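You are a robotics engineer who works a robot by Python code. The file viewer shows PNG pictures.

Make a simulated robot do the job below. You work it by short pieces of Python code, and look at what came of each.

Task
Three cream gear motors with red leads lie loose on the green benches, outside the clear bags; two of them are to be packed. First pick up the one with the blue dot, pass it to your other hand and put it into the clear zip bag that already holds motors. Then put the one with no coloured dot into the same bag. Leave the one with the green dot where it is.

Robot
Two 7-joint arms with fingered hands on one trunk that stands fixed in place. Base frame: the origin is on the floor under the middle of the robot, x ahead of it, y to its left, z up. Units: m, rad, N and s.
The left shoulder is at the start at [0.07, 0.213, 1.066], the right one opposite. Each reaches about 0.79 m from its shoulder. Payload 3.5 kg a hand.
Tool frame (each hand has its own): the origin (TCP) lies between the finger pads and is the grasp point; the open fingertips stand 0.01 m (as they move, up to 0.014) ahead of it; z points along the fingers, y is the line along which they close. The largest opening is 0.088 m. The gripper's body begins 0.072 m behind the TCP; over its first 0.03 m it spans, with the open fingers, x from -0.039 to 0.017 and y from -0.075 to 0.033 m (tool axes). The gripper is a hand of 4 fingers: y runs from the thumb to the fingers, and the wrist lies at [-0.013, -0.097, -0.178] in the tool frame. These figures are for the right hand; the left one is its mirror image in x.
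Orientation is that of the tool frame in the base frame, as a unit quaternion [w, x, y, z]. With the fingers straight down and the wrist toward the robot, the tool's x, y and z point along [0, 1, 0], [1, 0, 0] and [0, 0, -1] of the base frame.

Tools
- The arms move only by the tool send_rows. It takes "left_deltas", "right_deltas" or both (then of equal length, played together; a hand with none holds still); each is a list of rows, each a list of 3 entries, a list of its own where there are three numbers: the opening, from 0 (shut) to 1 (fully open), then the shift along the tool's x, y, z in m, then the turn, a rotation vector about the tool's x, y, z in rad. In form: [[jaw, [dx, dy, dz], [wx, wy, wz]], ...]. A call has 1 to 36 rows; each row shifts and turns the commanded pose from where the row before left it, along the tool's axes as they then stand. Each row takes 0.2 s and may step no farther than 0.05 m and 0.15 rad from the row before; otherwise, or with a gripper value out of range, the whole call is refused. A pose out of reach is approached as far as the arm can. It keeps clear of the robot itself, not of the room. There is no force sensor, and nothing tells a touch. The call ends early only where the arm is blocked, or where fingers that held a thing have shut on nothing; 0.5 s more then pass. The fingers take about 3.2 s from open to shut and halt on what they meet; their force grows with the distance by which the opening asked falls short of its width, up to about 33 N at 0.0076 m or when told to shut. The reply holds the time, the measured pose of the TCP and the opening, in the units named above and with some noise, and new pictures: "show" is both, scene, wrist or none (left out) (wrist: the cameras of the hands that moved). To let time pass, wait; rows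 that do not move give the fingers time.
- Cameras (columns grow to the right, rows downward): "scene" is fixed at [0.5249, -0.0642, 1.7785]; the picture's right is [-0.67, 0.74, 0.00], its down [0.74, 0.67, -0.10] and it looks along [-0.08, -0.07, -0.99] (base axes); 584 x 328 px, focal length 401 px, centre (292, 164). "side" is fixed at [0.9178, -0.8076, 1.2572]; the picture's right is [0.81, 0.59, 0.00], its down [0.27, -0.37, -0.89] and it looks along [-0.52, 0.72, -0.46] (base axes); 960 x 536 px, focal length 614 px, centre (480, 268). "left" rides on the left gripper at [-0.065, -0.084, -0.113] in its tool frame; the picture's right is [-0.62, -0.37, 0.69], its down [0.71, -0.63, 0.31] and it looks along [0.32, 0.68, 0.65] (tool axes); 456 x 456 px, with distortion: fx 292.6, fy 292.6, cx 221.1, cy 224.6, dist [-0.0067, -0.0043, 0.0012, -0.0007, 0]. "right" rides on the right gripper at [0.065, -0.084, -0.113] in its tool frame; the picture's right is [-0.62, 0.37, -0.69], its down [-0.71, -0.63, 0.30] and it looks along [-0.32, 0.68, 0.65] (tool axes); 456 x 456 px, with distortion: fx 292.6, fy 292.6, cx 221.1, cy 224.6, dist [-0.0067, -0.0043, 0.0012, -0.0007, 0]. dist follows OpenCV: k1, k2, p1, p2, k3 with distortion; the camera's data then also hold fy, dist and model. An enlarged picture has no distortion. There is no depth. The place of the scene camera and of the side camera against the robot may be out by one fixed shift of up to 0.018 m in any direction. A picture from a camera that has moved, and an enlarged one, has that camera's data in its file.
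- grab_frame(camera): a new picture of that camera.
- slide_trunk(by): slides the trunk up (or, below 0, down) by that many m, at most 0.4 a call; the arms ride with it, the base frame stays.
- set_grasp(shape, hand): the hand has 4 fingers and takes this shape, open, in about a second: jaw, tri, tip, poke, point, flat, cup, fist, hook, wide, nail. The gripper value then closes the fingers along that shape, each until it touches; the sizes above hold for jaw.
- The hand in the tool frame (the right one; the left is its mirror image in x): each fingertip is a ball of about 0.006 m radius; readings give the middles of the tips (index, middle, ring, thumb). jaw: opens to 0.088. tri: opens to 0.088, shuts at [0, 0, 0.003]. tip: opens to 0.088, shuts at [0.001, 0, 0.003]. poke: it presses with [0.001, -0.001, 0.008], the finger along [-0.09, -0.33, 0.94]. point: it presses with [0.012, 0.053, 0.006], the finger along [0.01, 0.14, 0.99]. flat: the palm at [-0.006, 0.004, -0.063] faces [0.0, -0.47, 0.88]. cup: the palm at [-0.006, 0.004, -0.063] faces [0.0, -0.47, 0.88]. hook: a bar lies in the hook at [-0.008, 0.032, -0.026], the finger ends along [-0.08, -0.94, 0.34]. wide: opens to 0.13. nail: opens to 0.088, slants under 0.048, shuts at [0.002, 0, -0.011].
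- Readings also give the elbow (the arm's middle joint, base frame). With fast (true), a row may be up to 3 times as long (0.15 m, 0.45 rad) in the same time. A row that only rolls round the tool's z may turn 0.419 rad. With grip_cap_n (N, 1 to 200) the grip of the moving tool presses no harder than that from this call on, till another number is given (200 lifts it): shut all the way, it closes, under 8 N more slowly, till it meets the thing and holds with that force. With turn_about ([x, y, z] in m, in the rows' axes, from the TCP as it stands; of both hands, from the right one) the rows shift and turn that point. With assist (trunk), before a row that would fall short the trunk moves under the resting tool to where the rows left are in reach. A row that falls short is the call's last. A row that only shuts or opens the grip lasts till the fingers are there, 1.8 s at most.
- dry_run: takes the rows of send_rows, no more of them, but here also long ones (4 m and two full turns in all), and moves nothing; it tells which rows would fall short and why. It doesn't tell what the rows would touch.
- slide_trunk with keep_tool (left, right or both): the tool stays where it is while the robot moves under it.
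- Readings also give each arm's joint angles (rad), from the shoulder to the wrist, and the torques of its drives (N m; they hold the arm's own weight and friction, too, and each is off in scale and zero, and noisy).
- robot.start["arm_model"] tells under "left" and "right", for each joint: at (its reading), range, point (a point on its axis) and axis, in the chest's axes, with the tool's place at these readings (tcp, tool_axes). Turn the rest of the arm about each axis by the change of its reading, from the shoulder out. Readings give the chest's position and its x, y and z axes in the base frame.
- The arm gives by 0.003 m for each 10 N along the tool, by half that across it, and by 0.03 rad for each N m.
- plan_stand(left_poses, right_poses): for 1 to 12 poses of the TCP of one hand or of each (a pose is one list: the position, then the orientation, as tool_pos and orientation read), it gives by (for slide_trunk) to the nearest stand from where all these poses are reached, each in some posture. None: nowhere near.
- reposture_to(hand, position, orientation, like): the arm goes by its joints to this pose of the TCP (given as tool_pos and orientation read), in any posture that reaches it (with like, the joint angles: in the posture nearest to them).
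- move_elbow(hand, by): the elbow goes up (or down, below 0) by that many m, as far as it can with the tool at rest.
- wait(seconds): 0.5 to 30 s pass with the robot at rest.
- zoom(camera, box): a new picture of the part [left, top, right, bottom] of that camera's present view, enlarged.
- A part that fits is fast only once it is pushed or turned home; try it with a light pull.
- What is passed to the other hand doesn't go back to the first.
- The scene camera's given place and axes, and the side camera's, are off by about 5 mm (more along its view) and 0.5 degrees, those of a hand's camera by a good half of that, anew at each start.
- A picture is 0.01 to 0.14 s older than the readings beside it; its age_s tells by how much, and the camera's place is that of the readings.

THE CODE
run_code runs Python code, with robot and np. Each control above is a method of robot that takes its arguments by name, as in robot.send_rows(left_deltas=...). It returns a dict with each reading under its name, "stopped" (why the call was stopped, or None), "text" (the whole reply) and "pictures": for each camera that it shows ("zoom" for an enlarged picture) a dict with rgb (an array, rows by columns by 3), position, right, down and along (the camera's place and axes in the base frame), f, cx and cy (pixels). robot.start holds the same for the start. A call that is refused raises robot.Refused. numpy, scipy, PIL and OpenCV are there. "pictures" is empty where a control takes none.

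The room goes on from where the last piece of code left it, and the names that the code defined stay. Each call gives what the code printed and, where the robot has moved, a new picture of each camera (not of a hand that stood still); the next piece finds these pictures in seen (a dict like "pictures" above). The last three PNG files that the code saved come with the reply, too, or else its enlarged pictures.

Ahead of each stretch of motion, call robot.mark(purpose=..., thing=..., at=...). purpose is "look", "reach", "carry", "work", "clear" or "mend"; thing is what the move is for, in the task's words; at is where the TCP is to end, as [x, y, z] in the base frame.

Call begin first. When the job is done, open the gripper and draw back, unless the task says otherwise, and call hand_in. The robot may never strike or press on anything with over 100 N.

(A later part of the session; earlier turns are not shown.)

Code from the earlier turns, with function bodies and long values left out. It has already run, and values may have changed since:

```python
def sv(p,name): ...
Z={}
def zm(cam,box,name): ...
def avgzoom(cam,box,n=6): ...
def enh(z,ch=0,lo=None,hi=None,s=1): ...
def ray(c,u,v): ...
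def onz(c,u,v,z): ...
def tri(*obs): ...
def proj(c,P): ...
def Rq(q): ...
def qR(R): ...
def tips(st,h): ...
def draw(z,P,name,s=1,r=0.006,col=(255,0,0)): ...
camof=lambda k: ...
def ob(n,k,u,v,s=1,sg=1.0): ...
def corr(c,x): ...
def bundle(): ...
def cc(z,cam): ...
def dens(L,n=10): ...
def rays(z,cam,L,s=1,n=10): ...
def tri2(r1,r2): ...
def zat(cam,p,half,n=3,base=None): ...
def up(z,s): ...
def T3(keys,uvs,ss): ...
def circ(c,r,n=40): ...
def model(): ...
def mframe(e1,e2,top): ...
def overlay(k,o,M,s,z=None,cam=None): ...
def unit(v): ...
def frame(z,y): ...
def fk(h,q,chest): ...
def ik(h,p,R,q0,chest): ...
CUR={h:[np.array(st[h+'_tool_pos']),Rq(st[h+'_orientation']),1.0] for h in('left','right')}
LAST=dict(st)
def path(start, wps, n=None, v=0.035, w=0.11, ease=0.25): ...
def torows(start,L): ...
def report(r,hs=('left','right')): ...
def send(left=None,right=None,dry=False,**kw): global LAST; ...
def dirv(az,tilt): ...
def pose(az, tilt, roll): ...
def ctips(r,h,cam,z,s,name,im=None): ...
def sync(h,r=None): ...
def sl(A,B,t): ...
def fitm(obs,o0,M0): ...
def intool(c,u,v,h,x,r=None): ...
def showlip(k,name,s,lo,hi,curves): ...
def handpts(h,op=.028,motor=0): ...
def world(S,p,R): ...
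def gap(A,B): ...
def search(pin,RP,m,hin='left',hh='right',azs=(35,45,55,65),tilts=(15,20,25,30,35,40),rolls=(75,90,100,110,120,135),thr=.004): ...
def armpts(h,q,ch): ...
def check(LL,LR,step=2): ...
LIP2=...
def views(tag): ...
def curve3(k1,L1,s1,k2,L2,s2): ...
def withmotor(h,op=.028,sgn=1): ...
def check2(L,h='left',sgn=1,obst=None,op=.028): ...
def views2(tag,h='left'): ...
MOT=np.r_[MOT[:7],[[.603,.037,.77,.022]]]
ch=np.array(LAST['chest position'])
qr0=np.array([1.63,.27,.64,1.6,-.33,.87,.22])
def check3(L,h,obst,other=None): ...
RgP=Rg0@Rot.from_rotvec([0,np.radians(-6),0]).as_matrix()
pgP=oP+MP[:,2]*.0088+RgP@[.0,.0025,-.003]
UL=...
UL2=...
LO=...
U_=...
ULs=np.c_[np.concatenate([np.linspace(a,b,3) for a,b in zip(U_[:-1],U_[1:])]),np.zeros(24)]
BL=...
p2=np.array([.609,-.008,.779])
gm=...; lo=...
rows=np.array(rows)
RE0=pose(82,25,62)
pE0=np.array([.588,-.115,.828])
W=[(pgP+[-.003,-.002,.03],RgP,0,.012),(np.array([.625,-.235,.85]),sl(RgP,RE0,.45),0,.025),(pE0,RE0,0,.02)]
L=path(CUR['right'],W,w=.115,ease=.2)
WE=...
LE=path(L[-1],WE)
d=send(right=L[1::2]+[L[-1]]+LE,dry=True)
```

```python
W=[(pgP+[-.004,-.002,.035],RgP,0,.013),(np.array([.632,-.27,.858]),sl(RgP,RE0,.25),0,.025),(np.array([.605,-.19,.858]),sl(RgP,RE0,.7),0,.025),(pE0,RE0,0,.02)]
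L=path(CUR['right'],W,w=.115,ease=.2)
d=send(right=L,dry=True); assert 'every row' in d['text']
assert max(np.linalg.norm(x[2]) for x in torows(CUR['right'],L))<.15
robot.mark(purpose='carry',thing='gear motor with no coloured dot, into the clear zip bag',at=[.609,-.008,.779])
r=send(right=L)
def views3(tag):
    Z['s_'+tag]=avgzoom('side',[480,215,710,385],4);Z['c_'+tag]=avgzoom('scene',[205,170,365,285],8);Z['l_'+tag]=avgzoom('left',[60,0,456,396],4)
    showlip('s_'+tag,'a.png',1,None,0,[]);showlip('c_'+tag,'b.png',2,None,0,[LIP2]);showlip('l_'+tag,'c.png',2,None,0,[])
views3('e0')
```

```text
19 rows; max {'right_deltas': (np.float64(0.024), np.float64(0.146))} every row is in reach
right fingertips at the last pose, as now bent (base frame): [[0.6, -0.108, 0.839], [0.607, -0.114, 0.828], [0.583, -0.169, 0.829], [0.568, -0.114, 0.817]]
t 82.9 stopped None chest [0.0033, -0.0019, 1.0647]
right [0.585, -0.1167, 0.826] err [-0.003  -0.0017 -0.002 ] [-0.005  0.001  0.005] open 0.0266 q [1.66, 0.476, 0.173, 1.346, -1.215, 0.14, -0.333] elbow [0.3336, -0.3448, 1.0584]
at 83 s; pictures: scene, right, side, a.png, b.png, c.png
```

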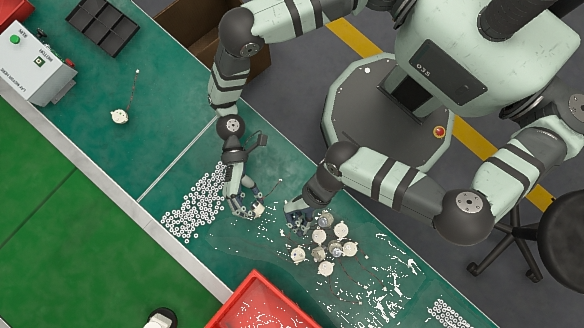

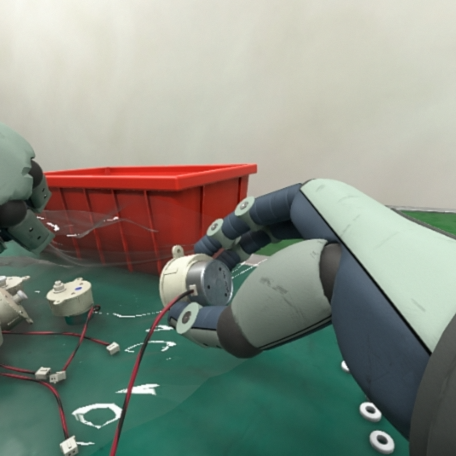

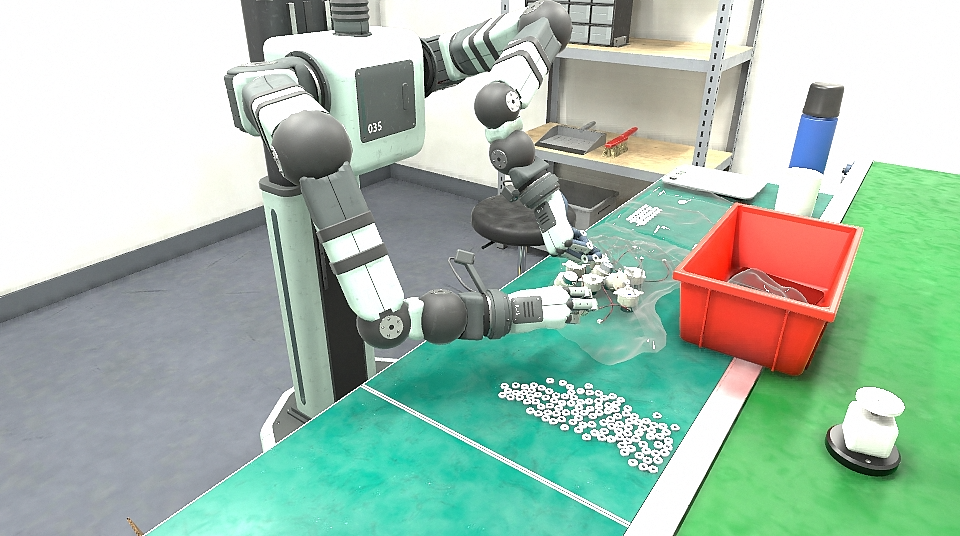

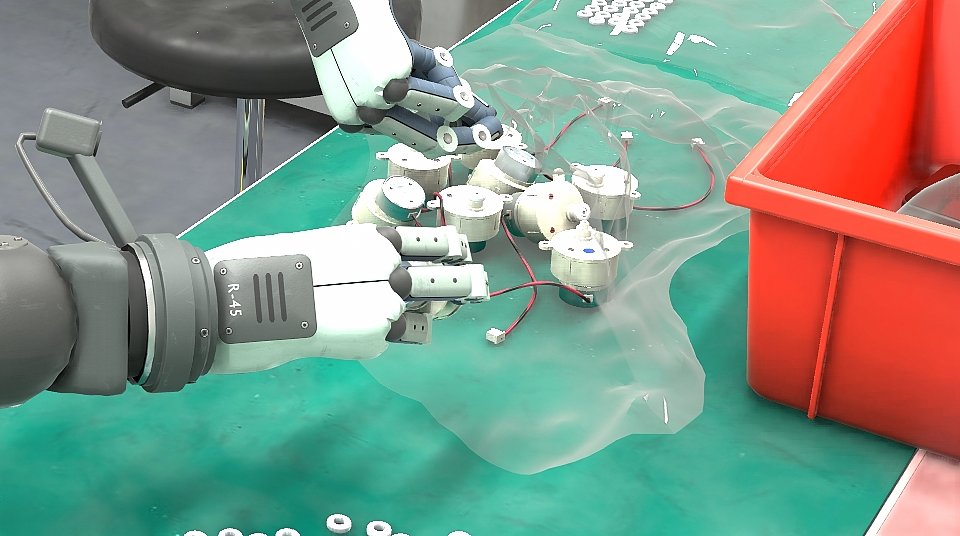

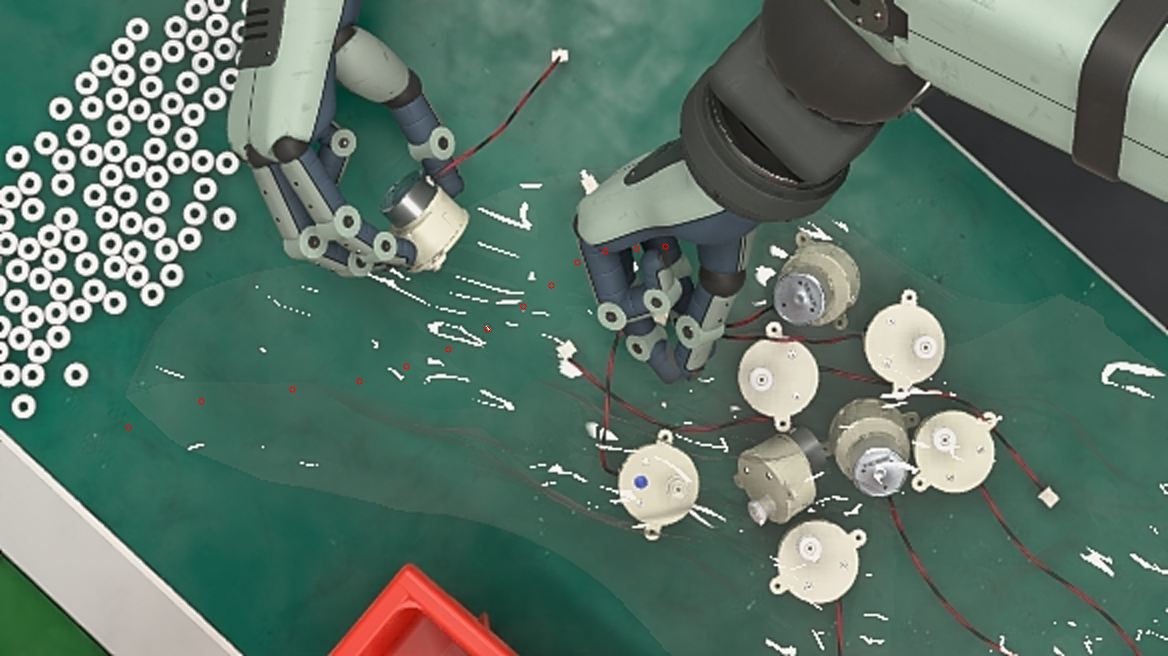

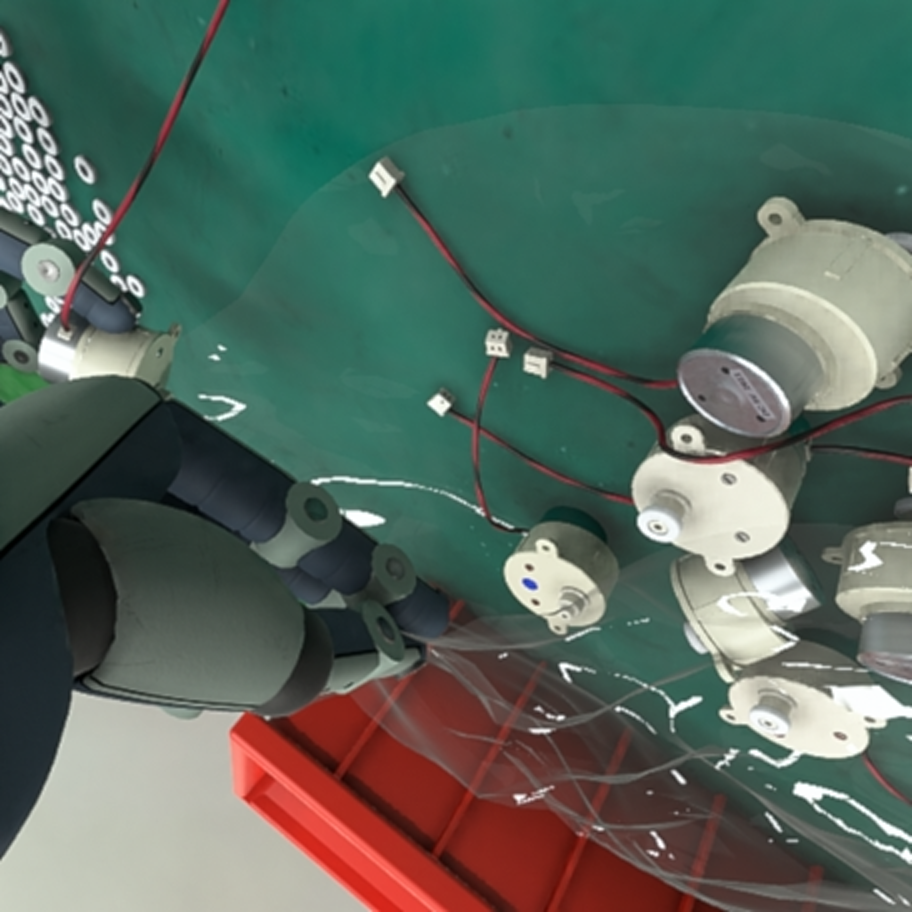

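```python
sync('right')
p2=np.array([.609,-.008,.780]);R2=pose(62,24,66)
WE=[(np.array([.593,-.065,.808]),pose(75,22,63),0,.011),(np.array([.602,-.03,.792]),pose(66,22,65),0,.009),(p2,R2,0,.008)]
LE=path(CUR['right'],WE); check2(LE,'right',-1,ULs)
d=send(right=LE,dry=True); assert 'every row' in d['text']
r=send(right=LE); print(r['left_tool_pos'])
views3('e1')
```

```text
0 [ 0.585 -0.115  0.826] other 0.061 low 0.804 mot 0.118 lip 0.047 [ 1.5  0.7  0.6  1.4 -0.9 -0.1 -0.5] 0.0
2 [ 0.586 -0.105  0.822] other 0.055 low 0.799 mot 0.107 lip 0.042 [ 1.4  0.8  0.8  1.4 -0.8 -0.1 -0.7] 0.0
4 [ 0.589 -0.086  0.816] other 0.045 low 0.789 mot 0.087 lip 0.035 [ 1.3  0.7  1.   1.5 -0.7 -0.1 -0.7] 0.0
6 [ 0.593 -0.067  0.809] other 0.042 low 0.779 mot 0.066 lip 0.030 [ 1.3  0.7  1.1  1.5 -0.7  0.  -0.8] 0.0
8 [ 0.597 -0.05   0.801] other 0.043 low 0.772 mot 0.048 lip 0.026 [ 1.2  0.7  1.1  1.5 -0.7  0.1 -0.8] 0.0
10 [ 0.601 -0.034  0.794] other 0.027 low 0.766 mot 0.031 lip 0.023 [ 1.2  0.6  1.2  1.5 -0.7  0.3 -0.9] 0.0
12 [ 0.605 -0.02   0.787] other 0.017 low 0.763 mot 0.015 lip 0.026 [ 1.1  0.6  1.2  1.5 -0.7  0.4 -0.9] 0.0
14 [ 0.608 -0.011  0.782] other 0.015 low 0.761 mot 0.005 lip 0.027 [ 1.1  0.5  1.2  1.5 -0.7  0.4 -0.9] 0.0
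16 [ 0.609 -0.008  0.78 ] other 0.015 low 0.759 mot 0.002 lip 0.028 [ 1.1  0.5  1.2  1.5 -0.7  0.4 -0.9] 0.0
17 rows; max {'right_deltas': (np.float64(0.011), np.float64(0.043))} every row is in reach
right fingertips at the last pose, as now bent (base frame): [[0.626, -0.005, 0.792], [0.63, -0.013, 0.78], [0.587, -0.06, 0.784], [0.593, 0.001, 0.772]]
t 87.1 stopped None chest [0.004, -0.0016, 1.0652]
right [0.6118, -0.0058, 0.7817] err [0.0028 0.0022 0.0017] [ 0.003 -0.003 -0.005] open 0.0262 q [1.499, 0.251, 0.468, 1.424, -0.932, 0.749, -0.401] elbow [0.3577, -0.2731, 1.017]
[0.5507, 0.0053, 0.8459]
at 87 s; pictures: scene, right, side, a.png, b.png, c.png
```

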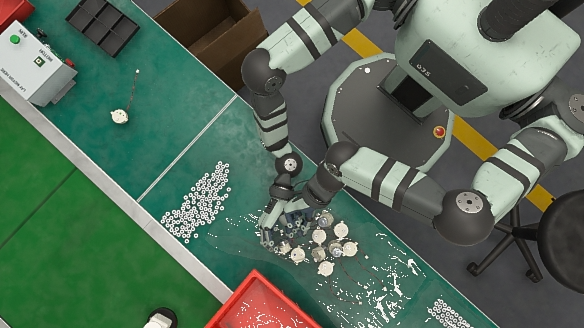

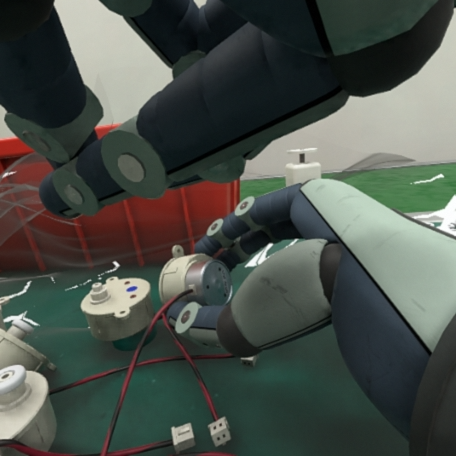

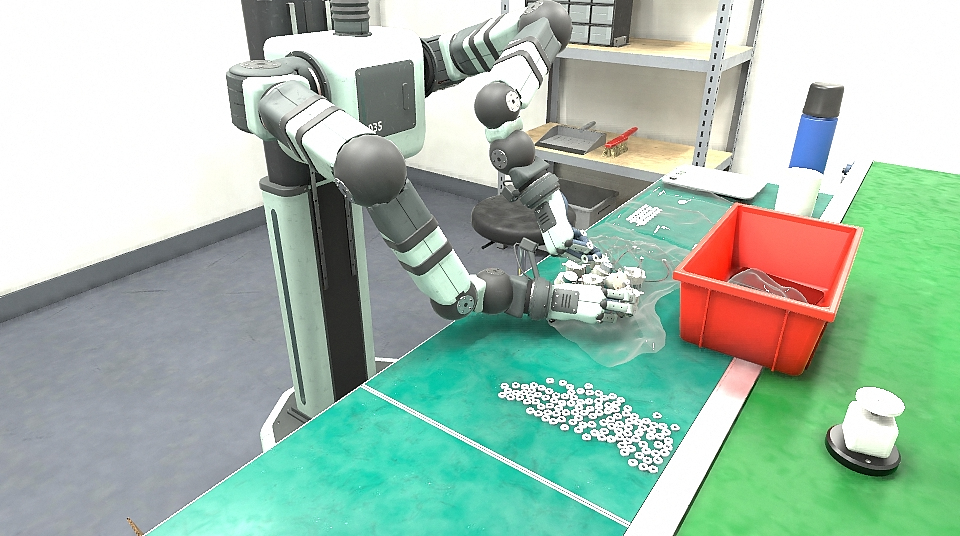

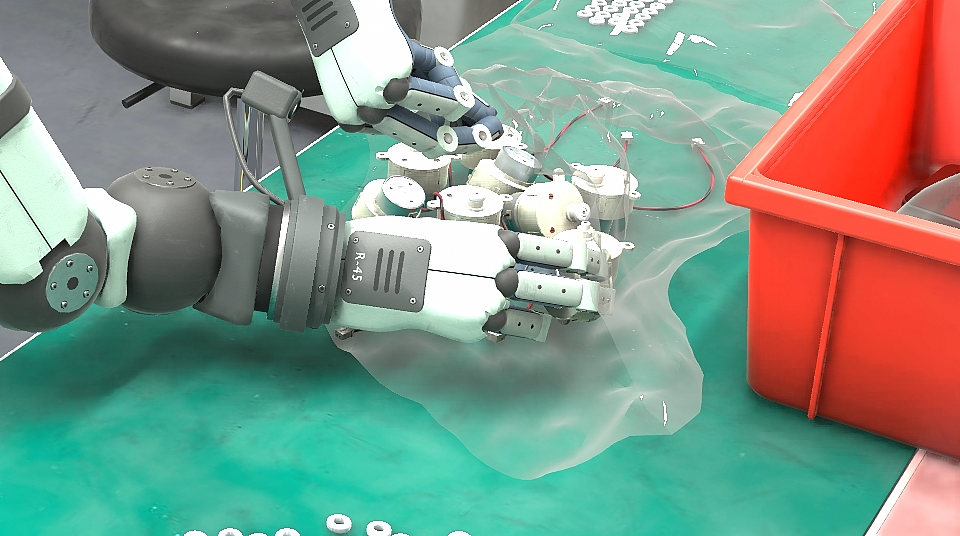

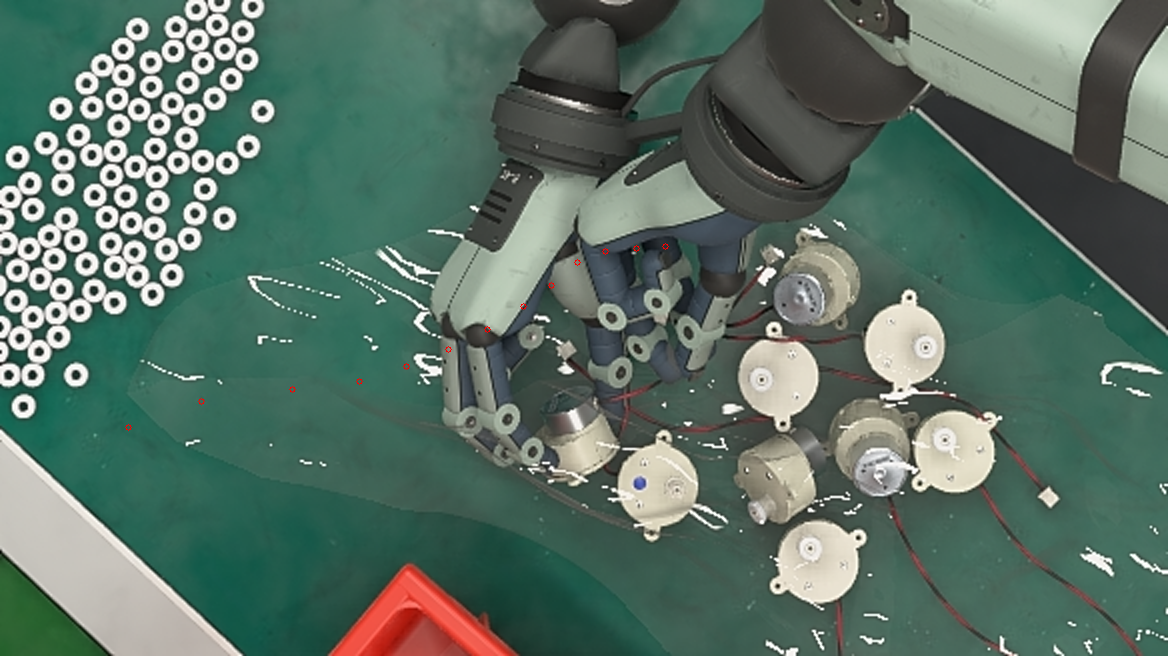

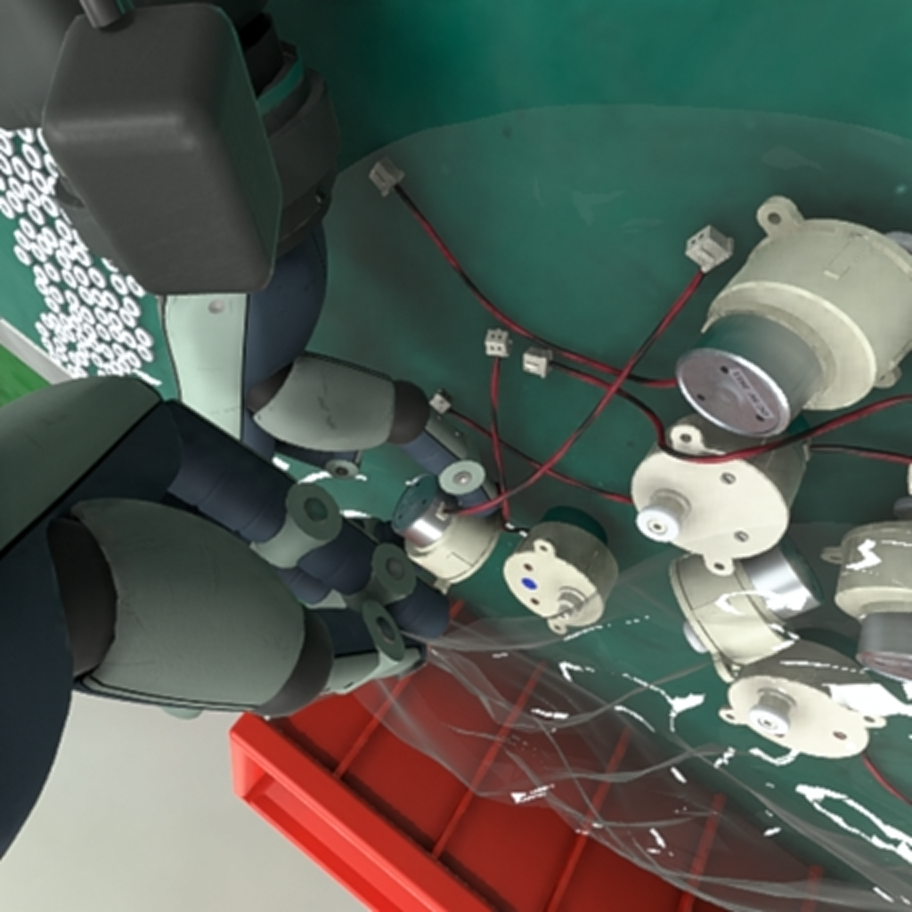

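```python
p3=p2+[0,0,-.003]
r=send(right=[[p3,R2,0],[p3,R2,.38],[p3,R2,.58]]); print(r['right_fingertips'])
views3('e2')
```

```text
t 89.2 stopped None chest [0.0039, -0.0016, 1.0652]
right [0.6101, -0.0057, 0.7778] err [0.0011 0.0023 0.0008] [ 0.003 -0.003 -0.005] open 0.0502 q [1.491, 0.248, 0.464, 1.417, -0.939, 0.75, -0.403] elbow [0.3554, -0.2709, 1.0125]
[[0.008, 0.0318, 0.003], [-0.0074, 0.0313, 0.0036], [-0.0206, -0.0065, -0.0467], [0.0004, -0.0318, 0.0036]]
at 89 s; pictures: scene, right, side, a.png, b.png, c.png
```

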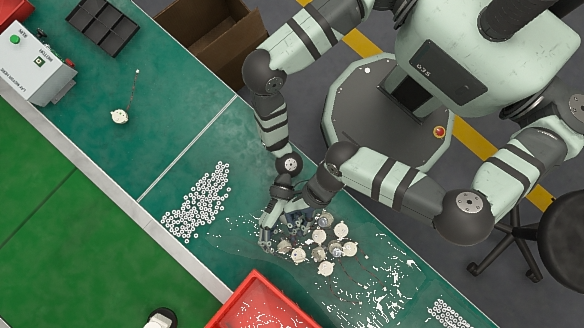

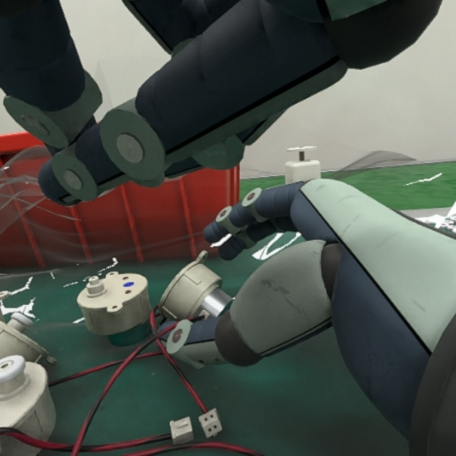

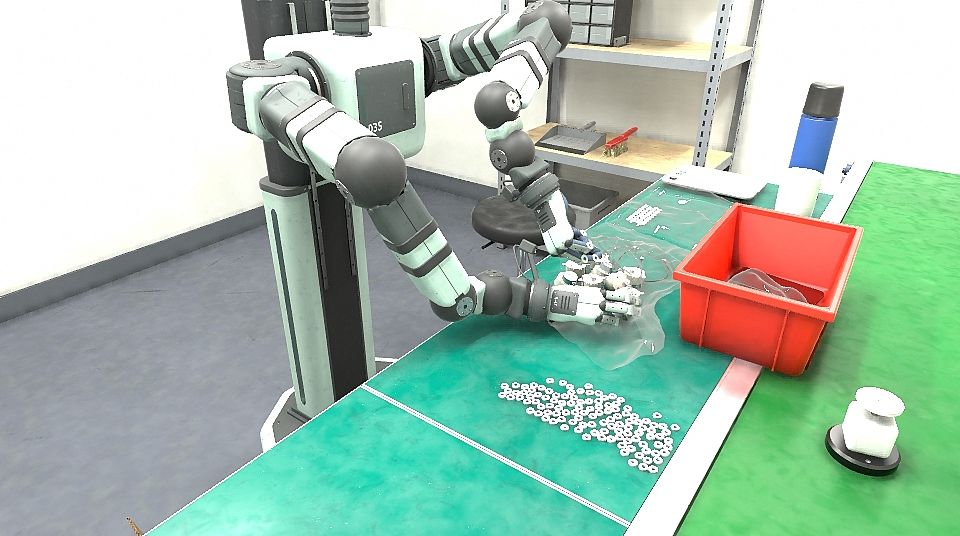

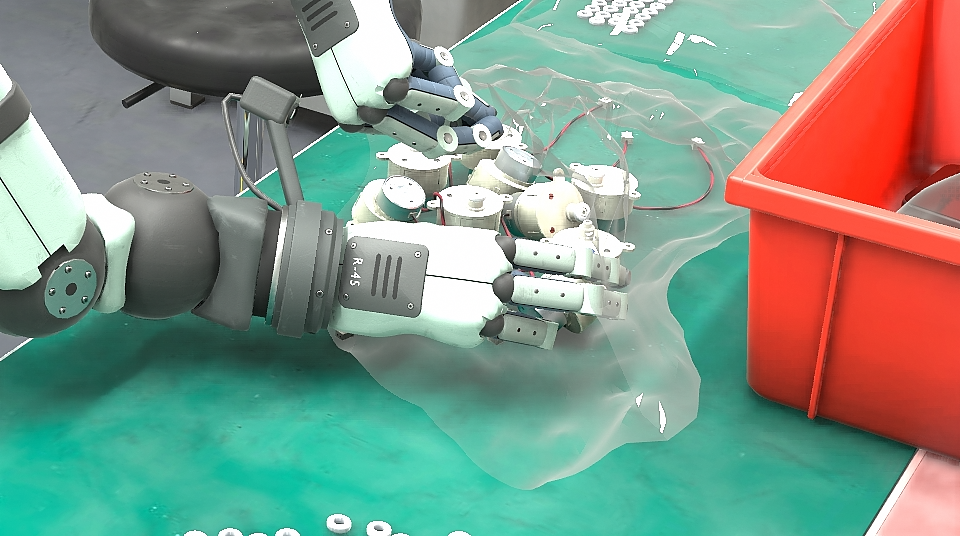

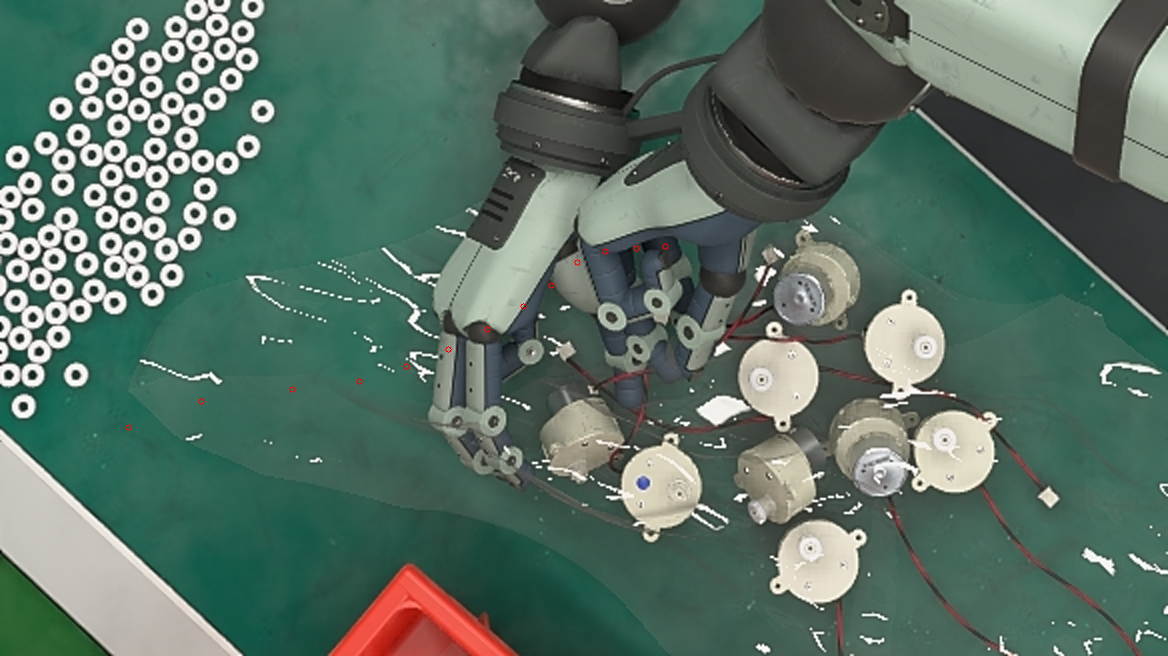

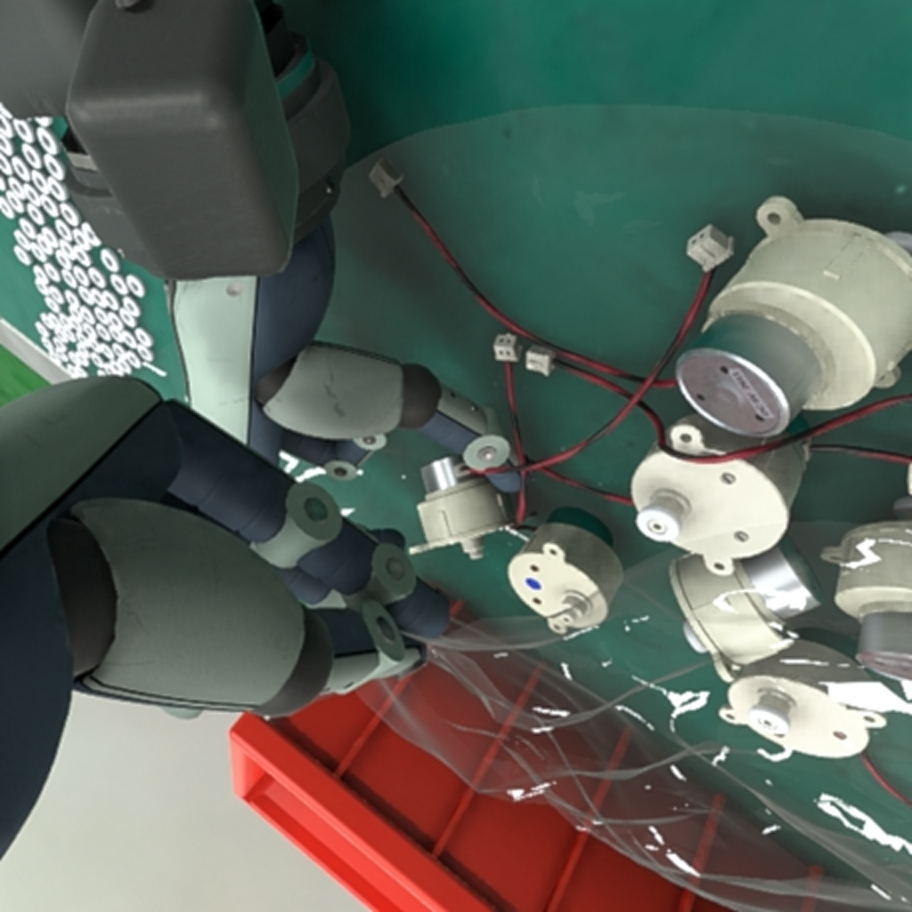

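```python
pOut=np.array([.54,-.19,.87])
robot.mark(purpose='clear',thing='gear motor with no coloured dot, in the bag',at=pOut.tolist())
L=path(CUR['right'],[(p3-dirv(56,0)*.028+[0,0,.001],R2,.58,.007),(p3-dirv(58,0)*.05+[0,0,.01],pose(64,24,66),.58,.009)])
r=send(right=L)
views3('e3')
```

```text
t 91.3 stopped None chest [0.0038, -0.0019, 1.0652]
right [0.5837, -0.0496, 0.7881] err [0.0012 0.0008 0.0011] [ 0.004  0.001 -0.002] open 0.0502 q [1.553, 0.351, 0.351, 1.566, -1.107, 0.686, -0.506] elbow [0.3486, -0.3055, 1.0353]
at 91 s; pictures: scene, right, side, a.png, b.png, c.png
```

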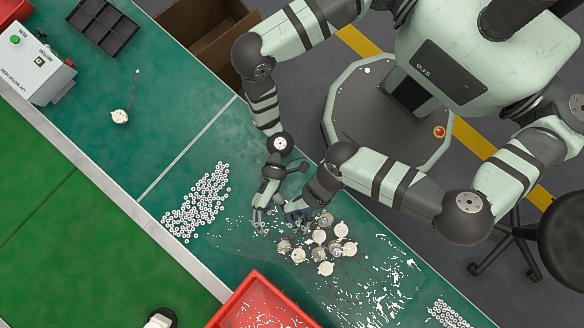

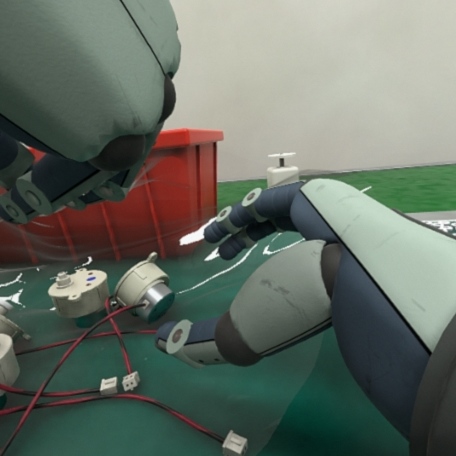

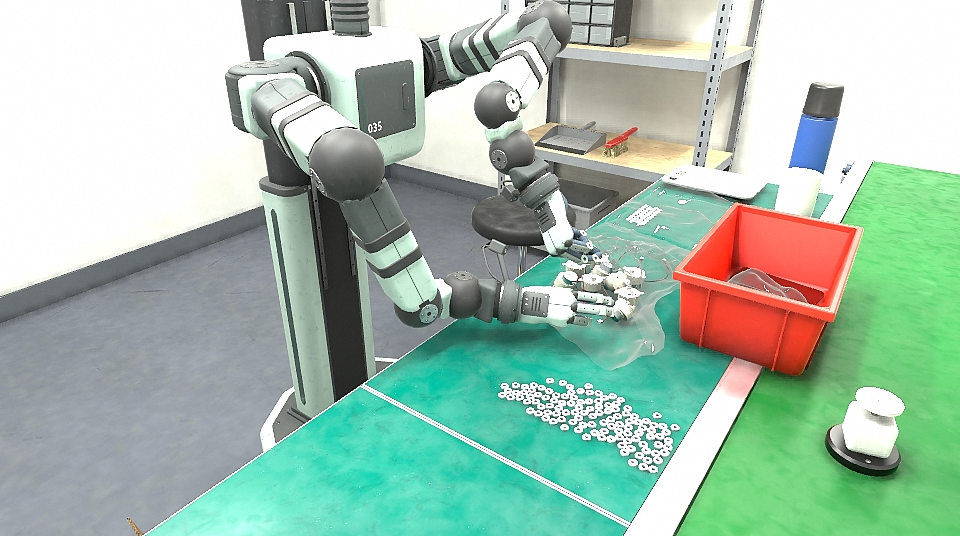

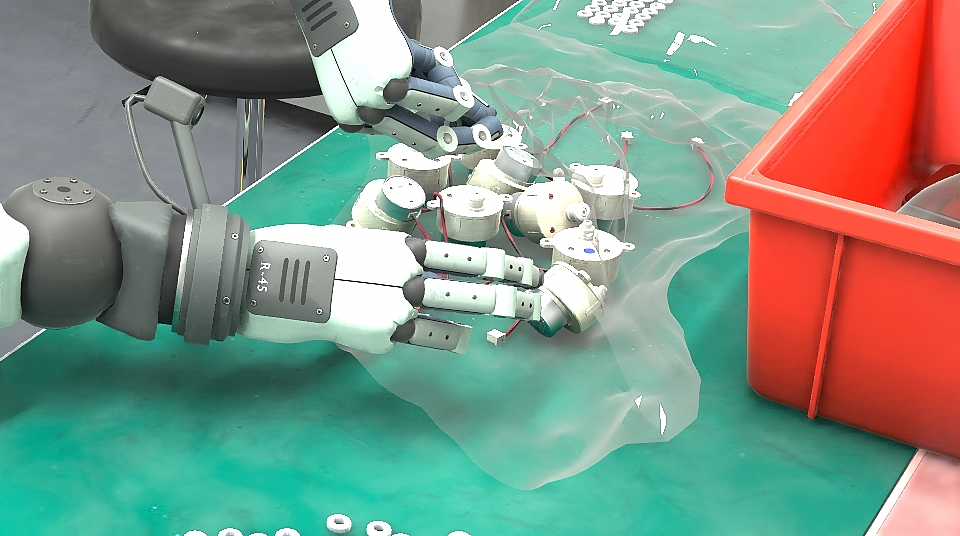

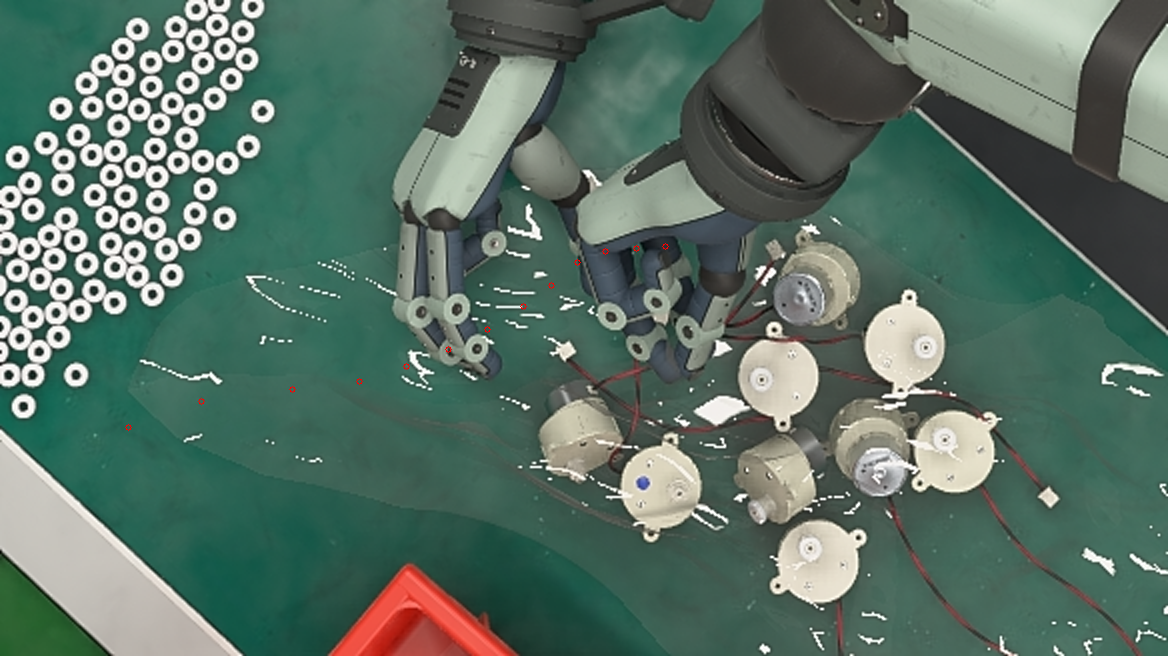

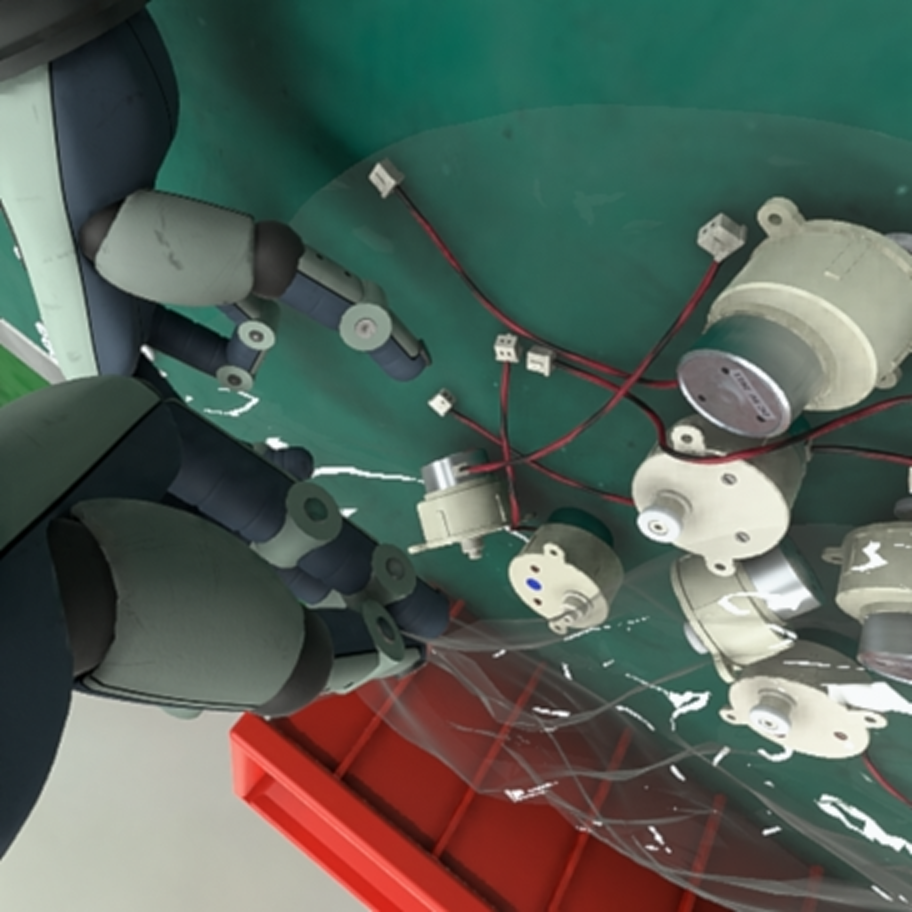

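```python
pD=np.array([.533,-.018,.80]);RD=pose(42,31,143)
pOut=np.array([.54,-.21,.89])
LR=path(CUR['right'],[(np.array([.565,-.10,.812]),pose(68,25,66),.65,.016),(pOut,pose(68,32,68),1.0,.022)],n=16)
LL=[list(CUR['left'])]*8+path(CUR['left'],[(pD,RD,0)],n=11)
check(LL,LR)
d=send(left=LL,right=LR,dry=True)
Lup=path([pD,RD,.25],[(pD-dirv(45,10)*.04,pose(38,32,140),.28,.011),(np.array([.49,-.055,.86]),pose(25,38,125),.6,.02),(np.array([.485,-.04,.93]),pose(15,42,115),1.0,.025)],n=16)
d=send(left=LL[8:]+Lup,dry=True)
check(Lup,[LR[-1]])
```

```text
0 gap 0.043 lowL 0.825 lowR 0.768 motL 0.055 motR 0.062 [ 2.  -0.1  1.   1.6  1.1  0.3 -1.5] [ 1.4  0.6  0.7  1.6 -0.9  0.5 -0.7] 0.0
2 gap 0.049 lowL 0.825 lowR 0.772 motL 0.055 motR 0.072 [ 2.  -0.2  1.   1.6  1.1  0.3 -1.5] [ 1.3  0.7  0.9  1.6 -0.8  0.4 -0.8] 0.0
4 gap 0.050 lowL 0.825 lowR 0.782 motL 0.055 motR 0.089 [ 2.  -0.2  1.   1.6  1.1  0.3 -1.5] [ 1.3  0.8  1.   1.7 -0.7  0.3 -0.9] 0.0
6 gap 0.059 lowL 0.825 lowR 0.795 motL 0.055 motR 0.111 [ 2.  -0.2  1.   1.6  1.1  0.3 -1.5] [ 1.3  0.9  1.   1.8 -0.7  0.2 -0.9] 0.0
8 gap 0.068 lowL 0.824 lowR 0.811 motL 0.054 motR 0.138 [ 2.  -0.2  1.   1.6  1.1  0.3 -1.5] [ 1.4  1.   1.   1.8 -0.6  0.2 -0.8] 0.0
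10 gap 0.078 lowL 0.815 lowR 0.830 motL 0.050 motR 0.169 [ 2.  -0.2  1.   1.6  1.1  0.3 -1.6] [ 1.5  1.1  1.   1.9 -0.5  0.2 -0.8] 0.0
12 gap 0.095 lowL 0.803 lowR 0.852 motL 0.046 motR 0.203 [ 2.  -0.2  1.   1.6  1.1  0.3 -1.6] [ 1.6  1.2  0.9  2.  -0.4  0.1 -0.8] 0.0
14 gap 0.105 lowL 0.791 lowR 0.864 motL 0.041 motR 0.222 [ 1.9 -0.2  1.   1.5  1.1  0.3 -1.7] [ 1.7  1.3  1.   2.  -0.3  0.1 -0.8] 0.0
16 gap 0.103 lowL 0.780 lowR 0.866 motL 0.037 motR 0.225 [ 1.9 -0.2  1.   1.5  1.1  0.2 -1.8] [ 1.7  1.3  1.   2.  -0.2  0.1 -0.8] 0.0
18 gap 0.102 lowL 0.776 lowR 0.866 motL 0.036 motR 0.225 [ 1.9 -0.2  1.   1.5  1.1  0.2 -1.8] [ 1.7  1.3  1.   2.  -0.2  0.1 -0.8] 0.0
19 rows; max {'left_deltas': (np.float64(0.007), np.float64(0.04)), 'right_deltas': (np.float64(0.019), np.float64(0.02))} every row is in reach
left fingertips at the last pose, as now bent (base frame): [[0.528, -0.012, 0.796], [0.542, -0.02, 0.798], [0.514, -0.055, 0.84], [0.537, -0.016, 0.802]]
right fingertips at the last pose, as now bent (base frame): [[0.569, -0.206, 0.906], [0.572, -0.214, 0.893], [0.524, -0.256, 0.897], [0.512, -0.201, 0.879]]
27 rows; max {'left_deltas': (np.float64(0.019), np.float64(0.084))} every row is in reach
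left fingertips at the last pose, as now bent (base frame): [[0.481, -0.034, 0.924], [0.493, -0.043, 0.929], [0.46, -0.052, 0.98], [0.489, -0.037, 0.931]]
0 gap 0.101 lowL 0.776 lowR 0.866 motL 0.037 motR 0.225 [ 1.9 -0.2  1.   1.5  1.1  0.2 -1.8] [ 2.2  0.9  0.1  2.  -0.7  0.2 -0.6] 0.0
2 gap 0.094 lowL 0.776 lowR 0.866 motL 0.040 motR 0.225 [ 1.9 -0.2  1.   1.5  1.1  0.2 -1.8] [ 2.1  1.1  0.3  2.  -0.6  0.1 -0.6] 0.0
4 gap 0.082 lowL 0.779 lowR 0.866 motL 0.045 motR 0.225 [ 1.9 -0.2  1.   1.5  1.1  0.3 -1.8] [ 2.   1.2  0.5  2.  -0.4  0.1 -0.7] 0.0
6 gap 0.075 lowL 0.785 lowR 0.866 motL 0.052 motR 0.225 [ 1.9 -0.2  1.1  1.6  1.1  0.3 -1.7] [ 1.9  1.2  0.6  2.  -0.4  0.1 -0.7] 0.0
8 gap 0.078 lowL 0.810 lowR 0.866 motL 0.071 motR 0.225 [ 2.  -0.1  1.1  1.8  1.   0.4 -1.7] [ 1.9  1.3  0.7  2.  -0.3  0.1 -0.7] 0.0
10 gap 0.080 lowL 0.845 lowR 0.866 motL 0.098 motR 0.225 [ 2.1  0.   1.2  1.9  0.9  0.3 -1.7] [ 1.8  1.3  0.8  2.  -0.3  0.1 -0.7] 0.0
12 gap 0.092 lowL 0.879 lowR 0.866 motL 0.126 motR 0.225 [ 2.1  0.2  1.2  2.   0.8  0.3 -1.7] [ 1.8  1.3  0.8  2.  -0.3  0.1 -0.8] 0.0
14 gap 0.101 lowL 0.899 lowR 0.866 motL 0.144 motR 0.225 [ 2.2  0.2  1.2  2.   0.8  0.3 -1.8] [ 1.8  1.3  0.9  2.  -0.3  0.1 -0.8] 0.0
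15 gap 0.102 lowL 0.902 lowR 0.866 motL 0.146 motR 0.225 [ 2.2  0.2  1.2  2.   0.8  0.3 -1.8] [ 1.7  1.3  0.9  2.  -0.3  0.1 -0.8] 0.0
at 91 s; pictures: scene, side
```

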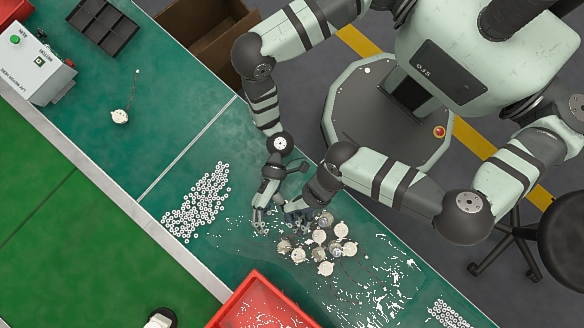

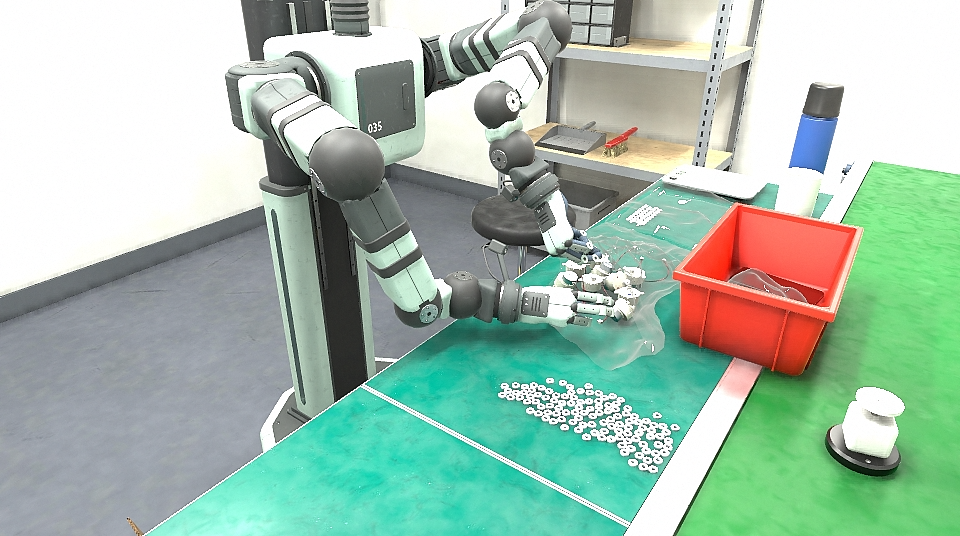

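```python
pD=np.array([.534,-.018,.804]);RD=pose(38,21,143)
LL=[list(CUR['left'])]*8+path(CUR['left'],[(pD,RD,0)],n=12)
d=send(left=LL,right=LR,dry=True); assert 'every row' in d['text']
Lup=path([pD,RD,.25],[(pD-dirv(42,8)*.038,pose(32,26,140),.28,.011),(np.array([.49,-.052,.86]),pose(22,36,125),.6,.02),(np.array([.485,-.04,.93]),pose(15,42,115),1.0,.025)],n=16)
d=send(left=LL[8:]+Lup,dry=True); assert 'every row' in d['text']
robot.mark(purpose='clear',thing='clear zip bag: right hand out, lip laid back down',at=pOut.tolist())
r=send(left=LL,right=LR)
views3('d1')
```

```text
20 rows; max {'left_deltas': (np.float64(0.006), np.float64(0.046)), 'right_deltas': (np.float64(0.019), np.float64(0.02))} every row is in reach
left fingertips at the last pose, as now bent (base frame): [[0.53, -0.012, 0.801], [0.543, -0.021, 0.803], [0.507, -0.058, 0.837], [0.538, -0.017, 0.807]]
right fingertips at the last pose, as now bent (base frame): [[0.569, -0.206, 0.906], [0.572, -0.214, 0.893], [0.524, -0.256, 0.897], [0.512, -0.201, 0.879]]
28 rows; max {'left_deltas': (np.float64(0.018), np.float64(0.095))} every row is in reach
left fingertips at the last pose, as now bent (base frame): [[0.481, -0.035, 0.925], [0.493, -0.043, 0.929], [0.46, -0.052, 0.981], [0.489, -0.037, 0.931]]
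t 95.7 stopped None chest [0.0024, -0.0026, 1.0653]
left [0.5342, -0.0189, 0.8025] err [ 0.0002 -0.0009 -0.0015] [-0.006 -0.006 -0.005] open 0.0 q [1.861, -0.248, 1.004, 1.525, 1.171, 0.412, -1.834] elbow [0.3407, 0.1153, 1.1284]
right [0.5411, -0.2069, 0.8928] err [0.0011 0.0031 0.0028] [ 0.006 -0.     0.003] open 0.0827 q [2.199, 0.665, -0.155, 1.943, -1.058, 0.279, -0.431] elbow [0.2709, -0.3978, 1.1799]
at 96 s; pictures: scene, right, left, side, a.png, b.png, c.png
```

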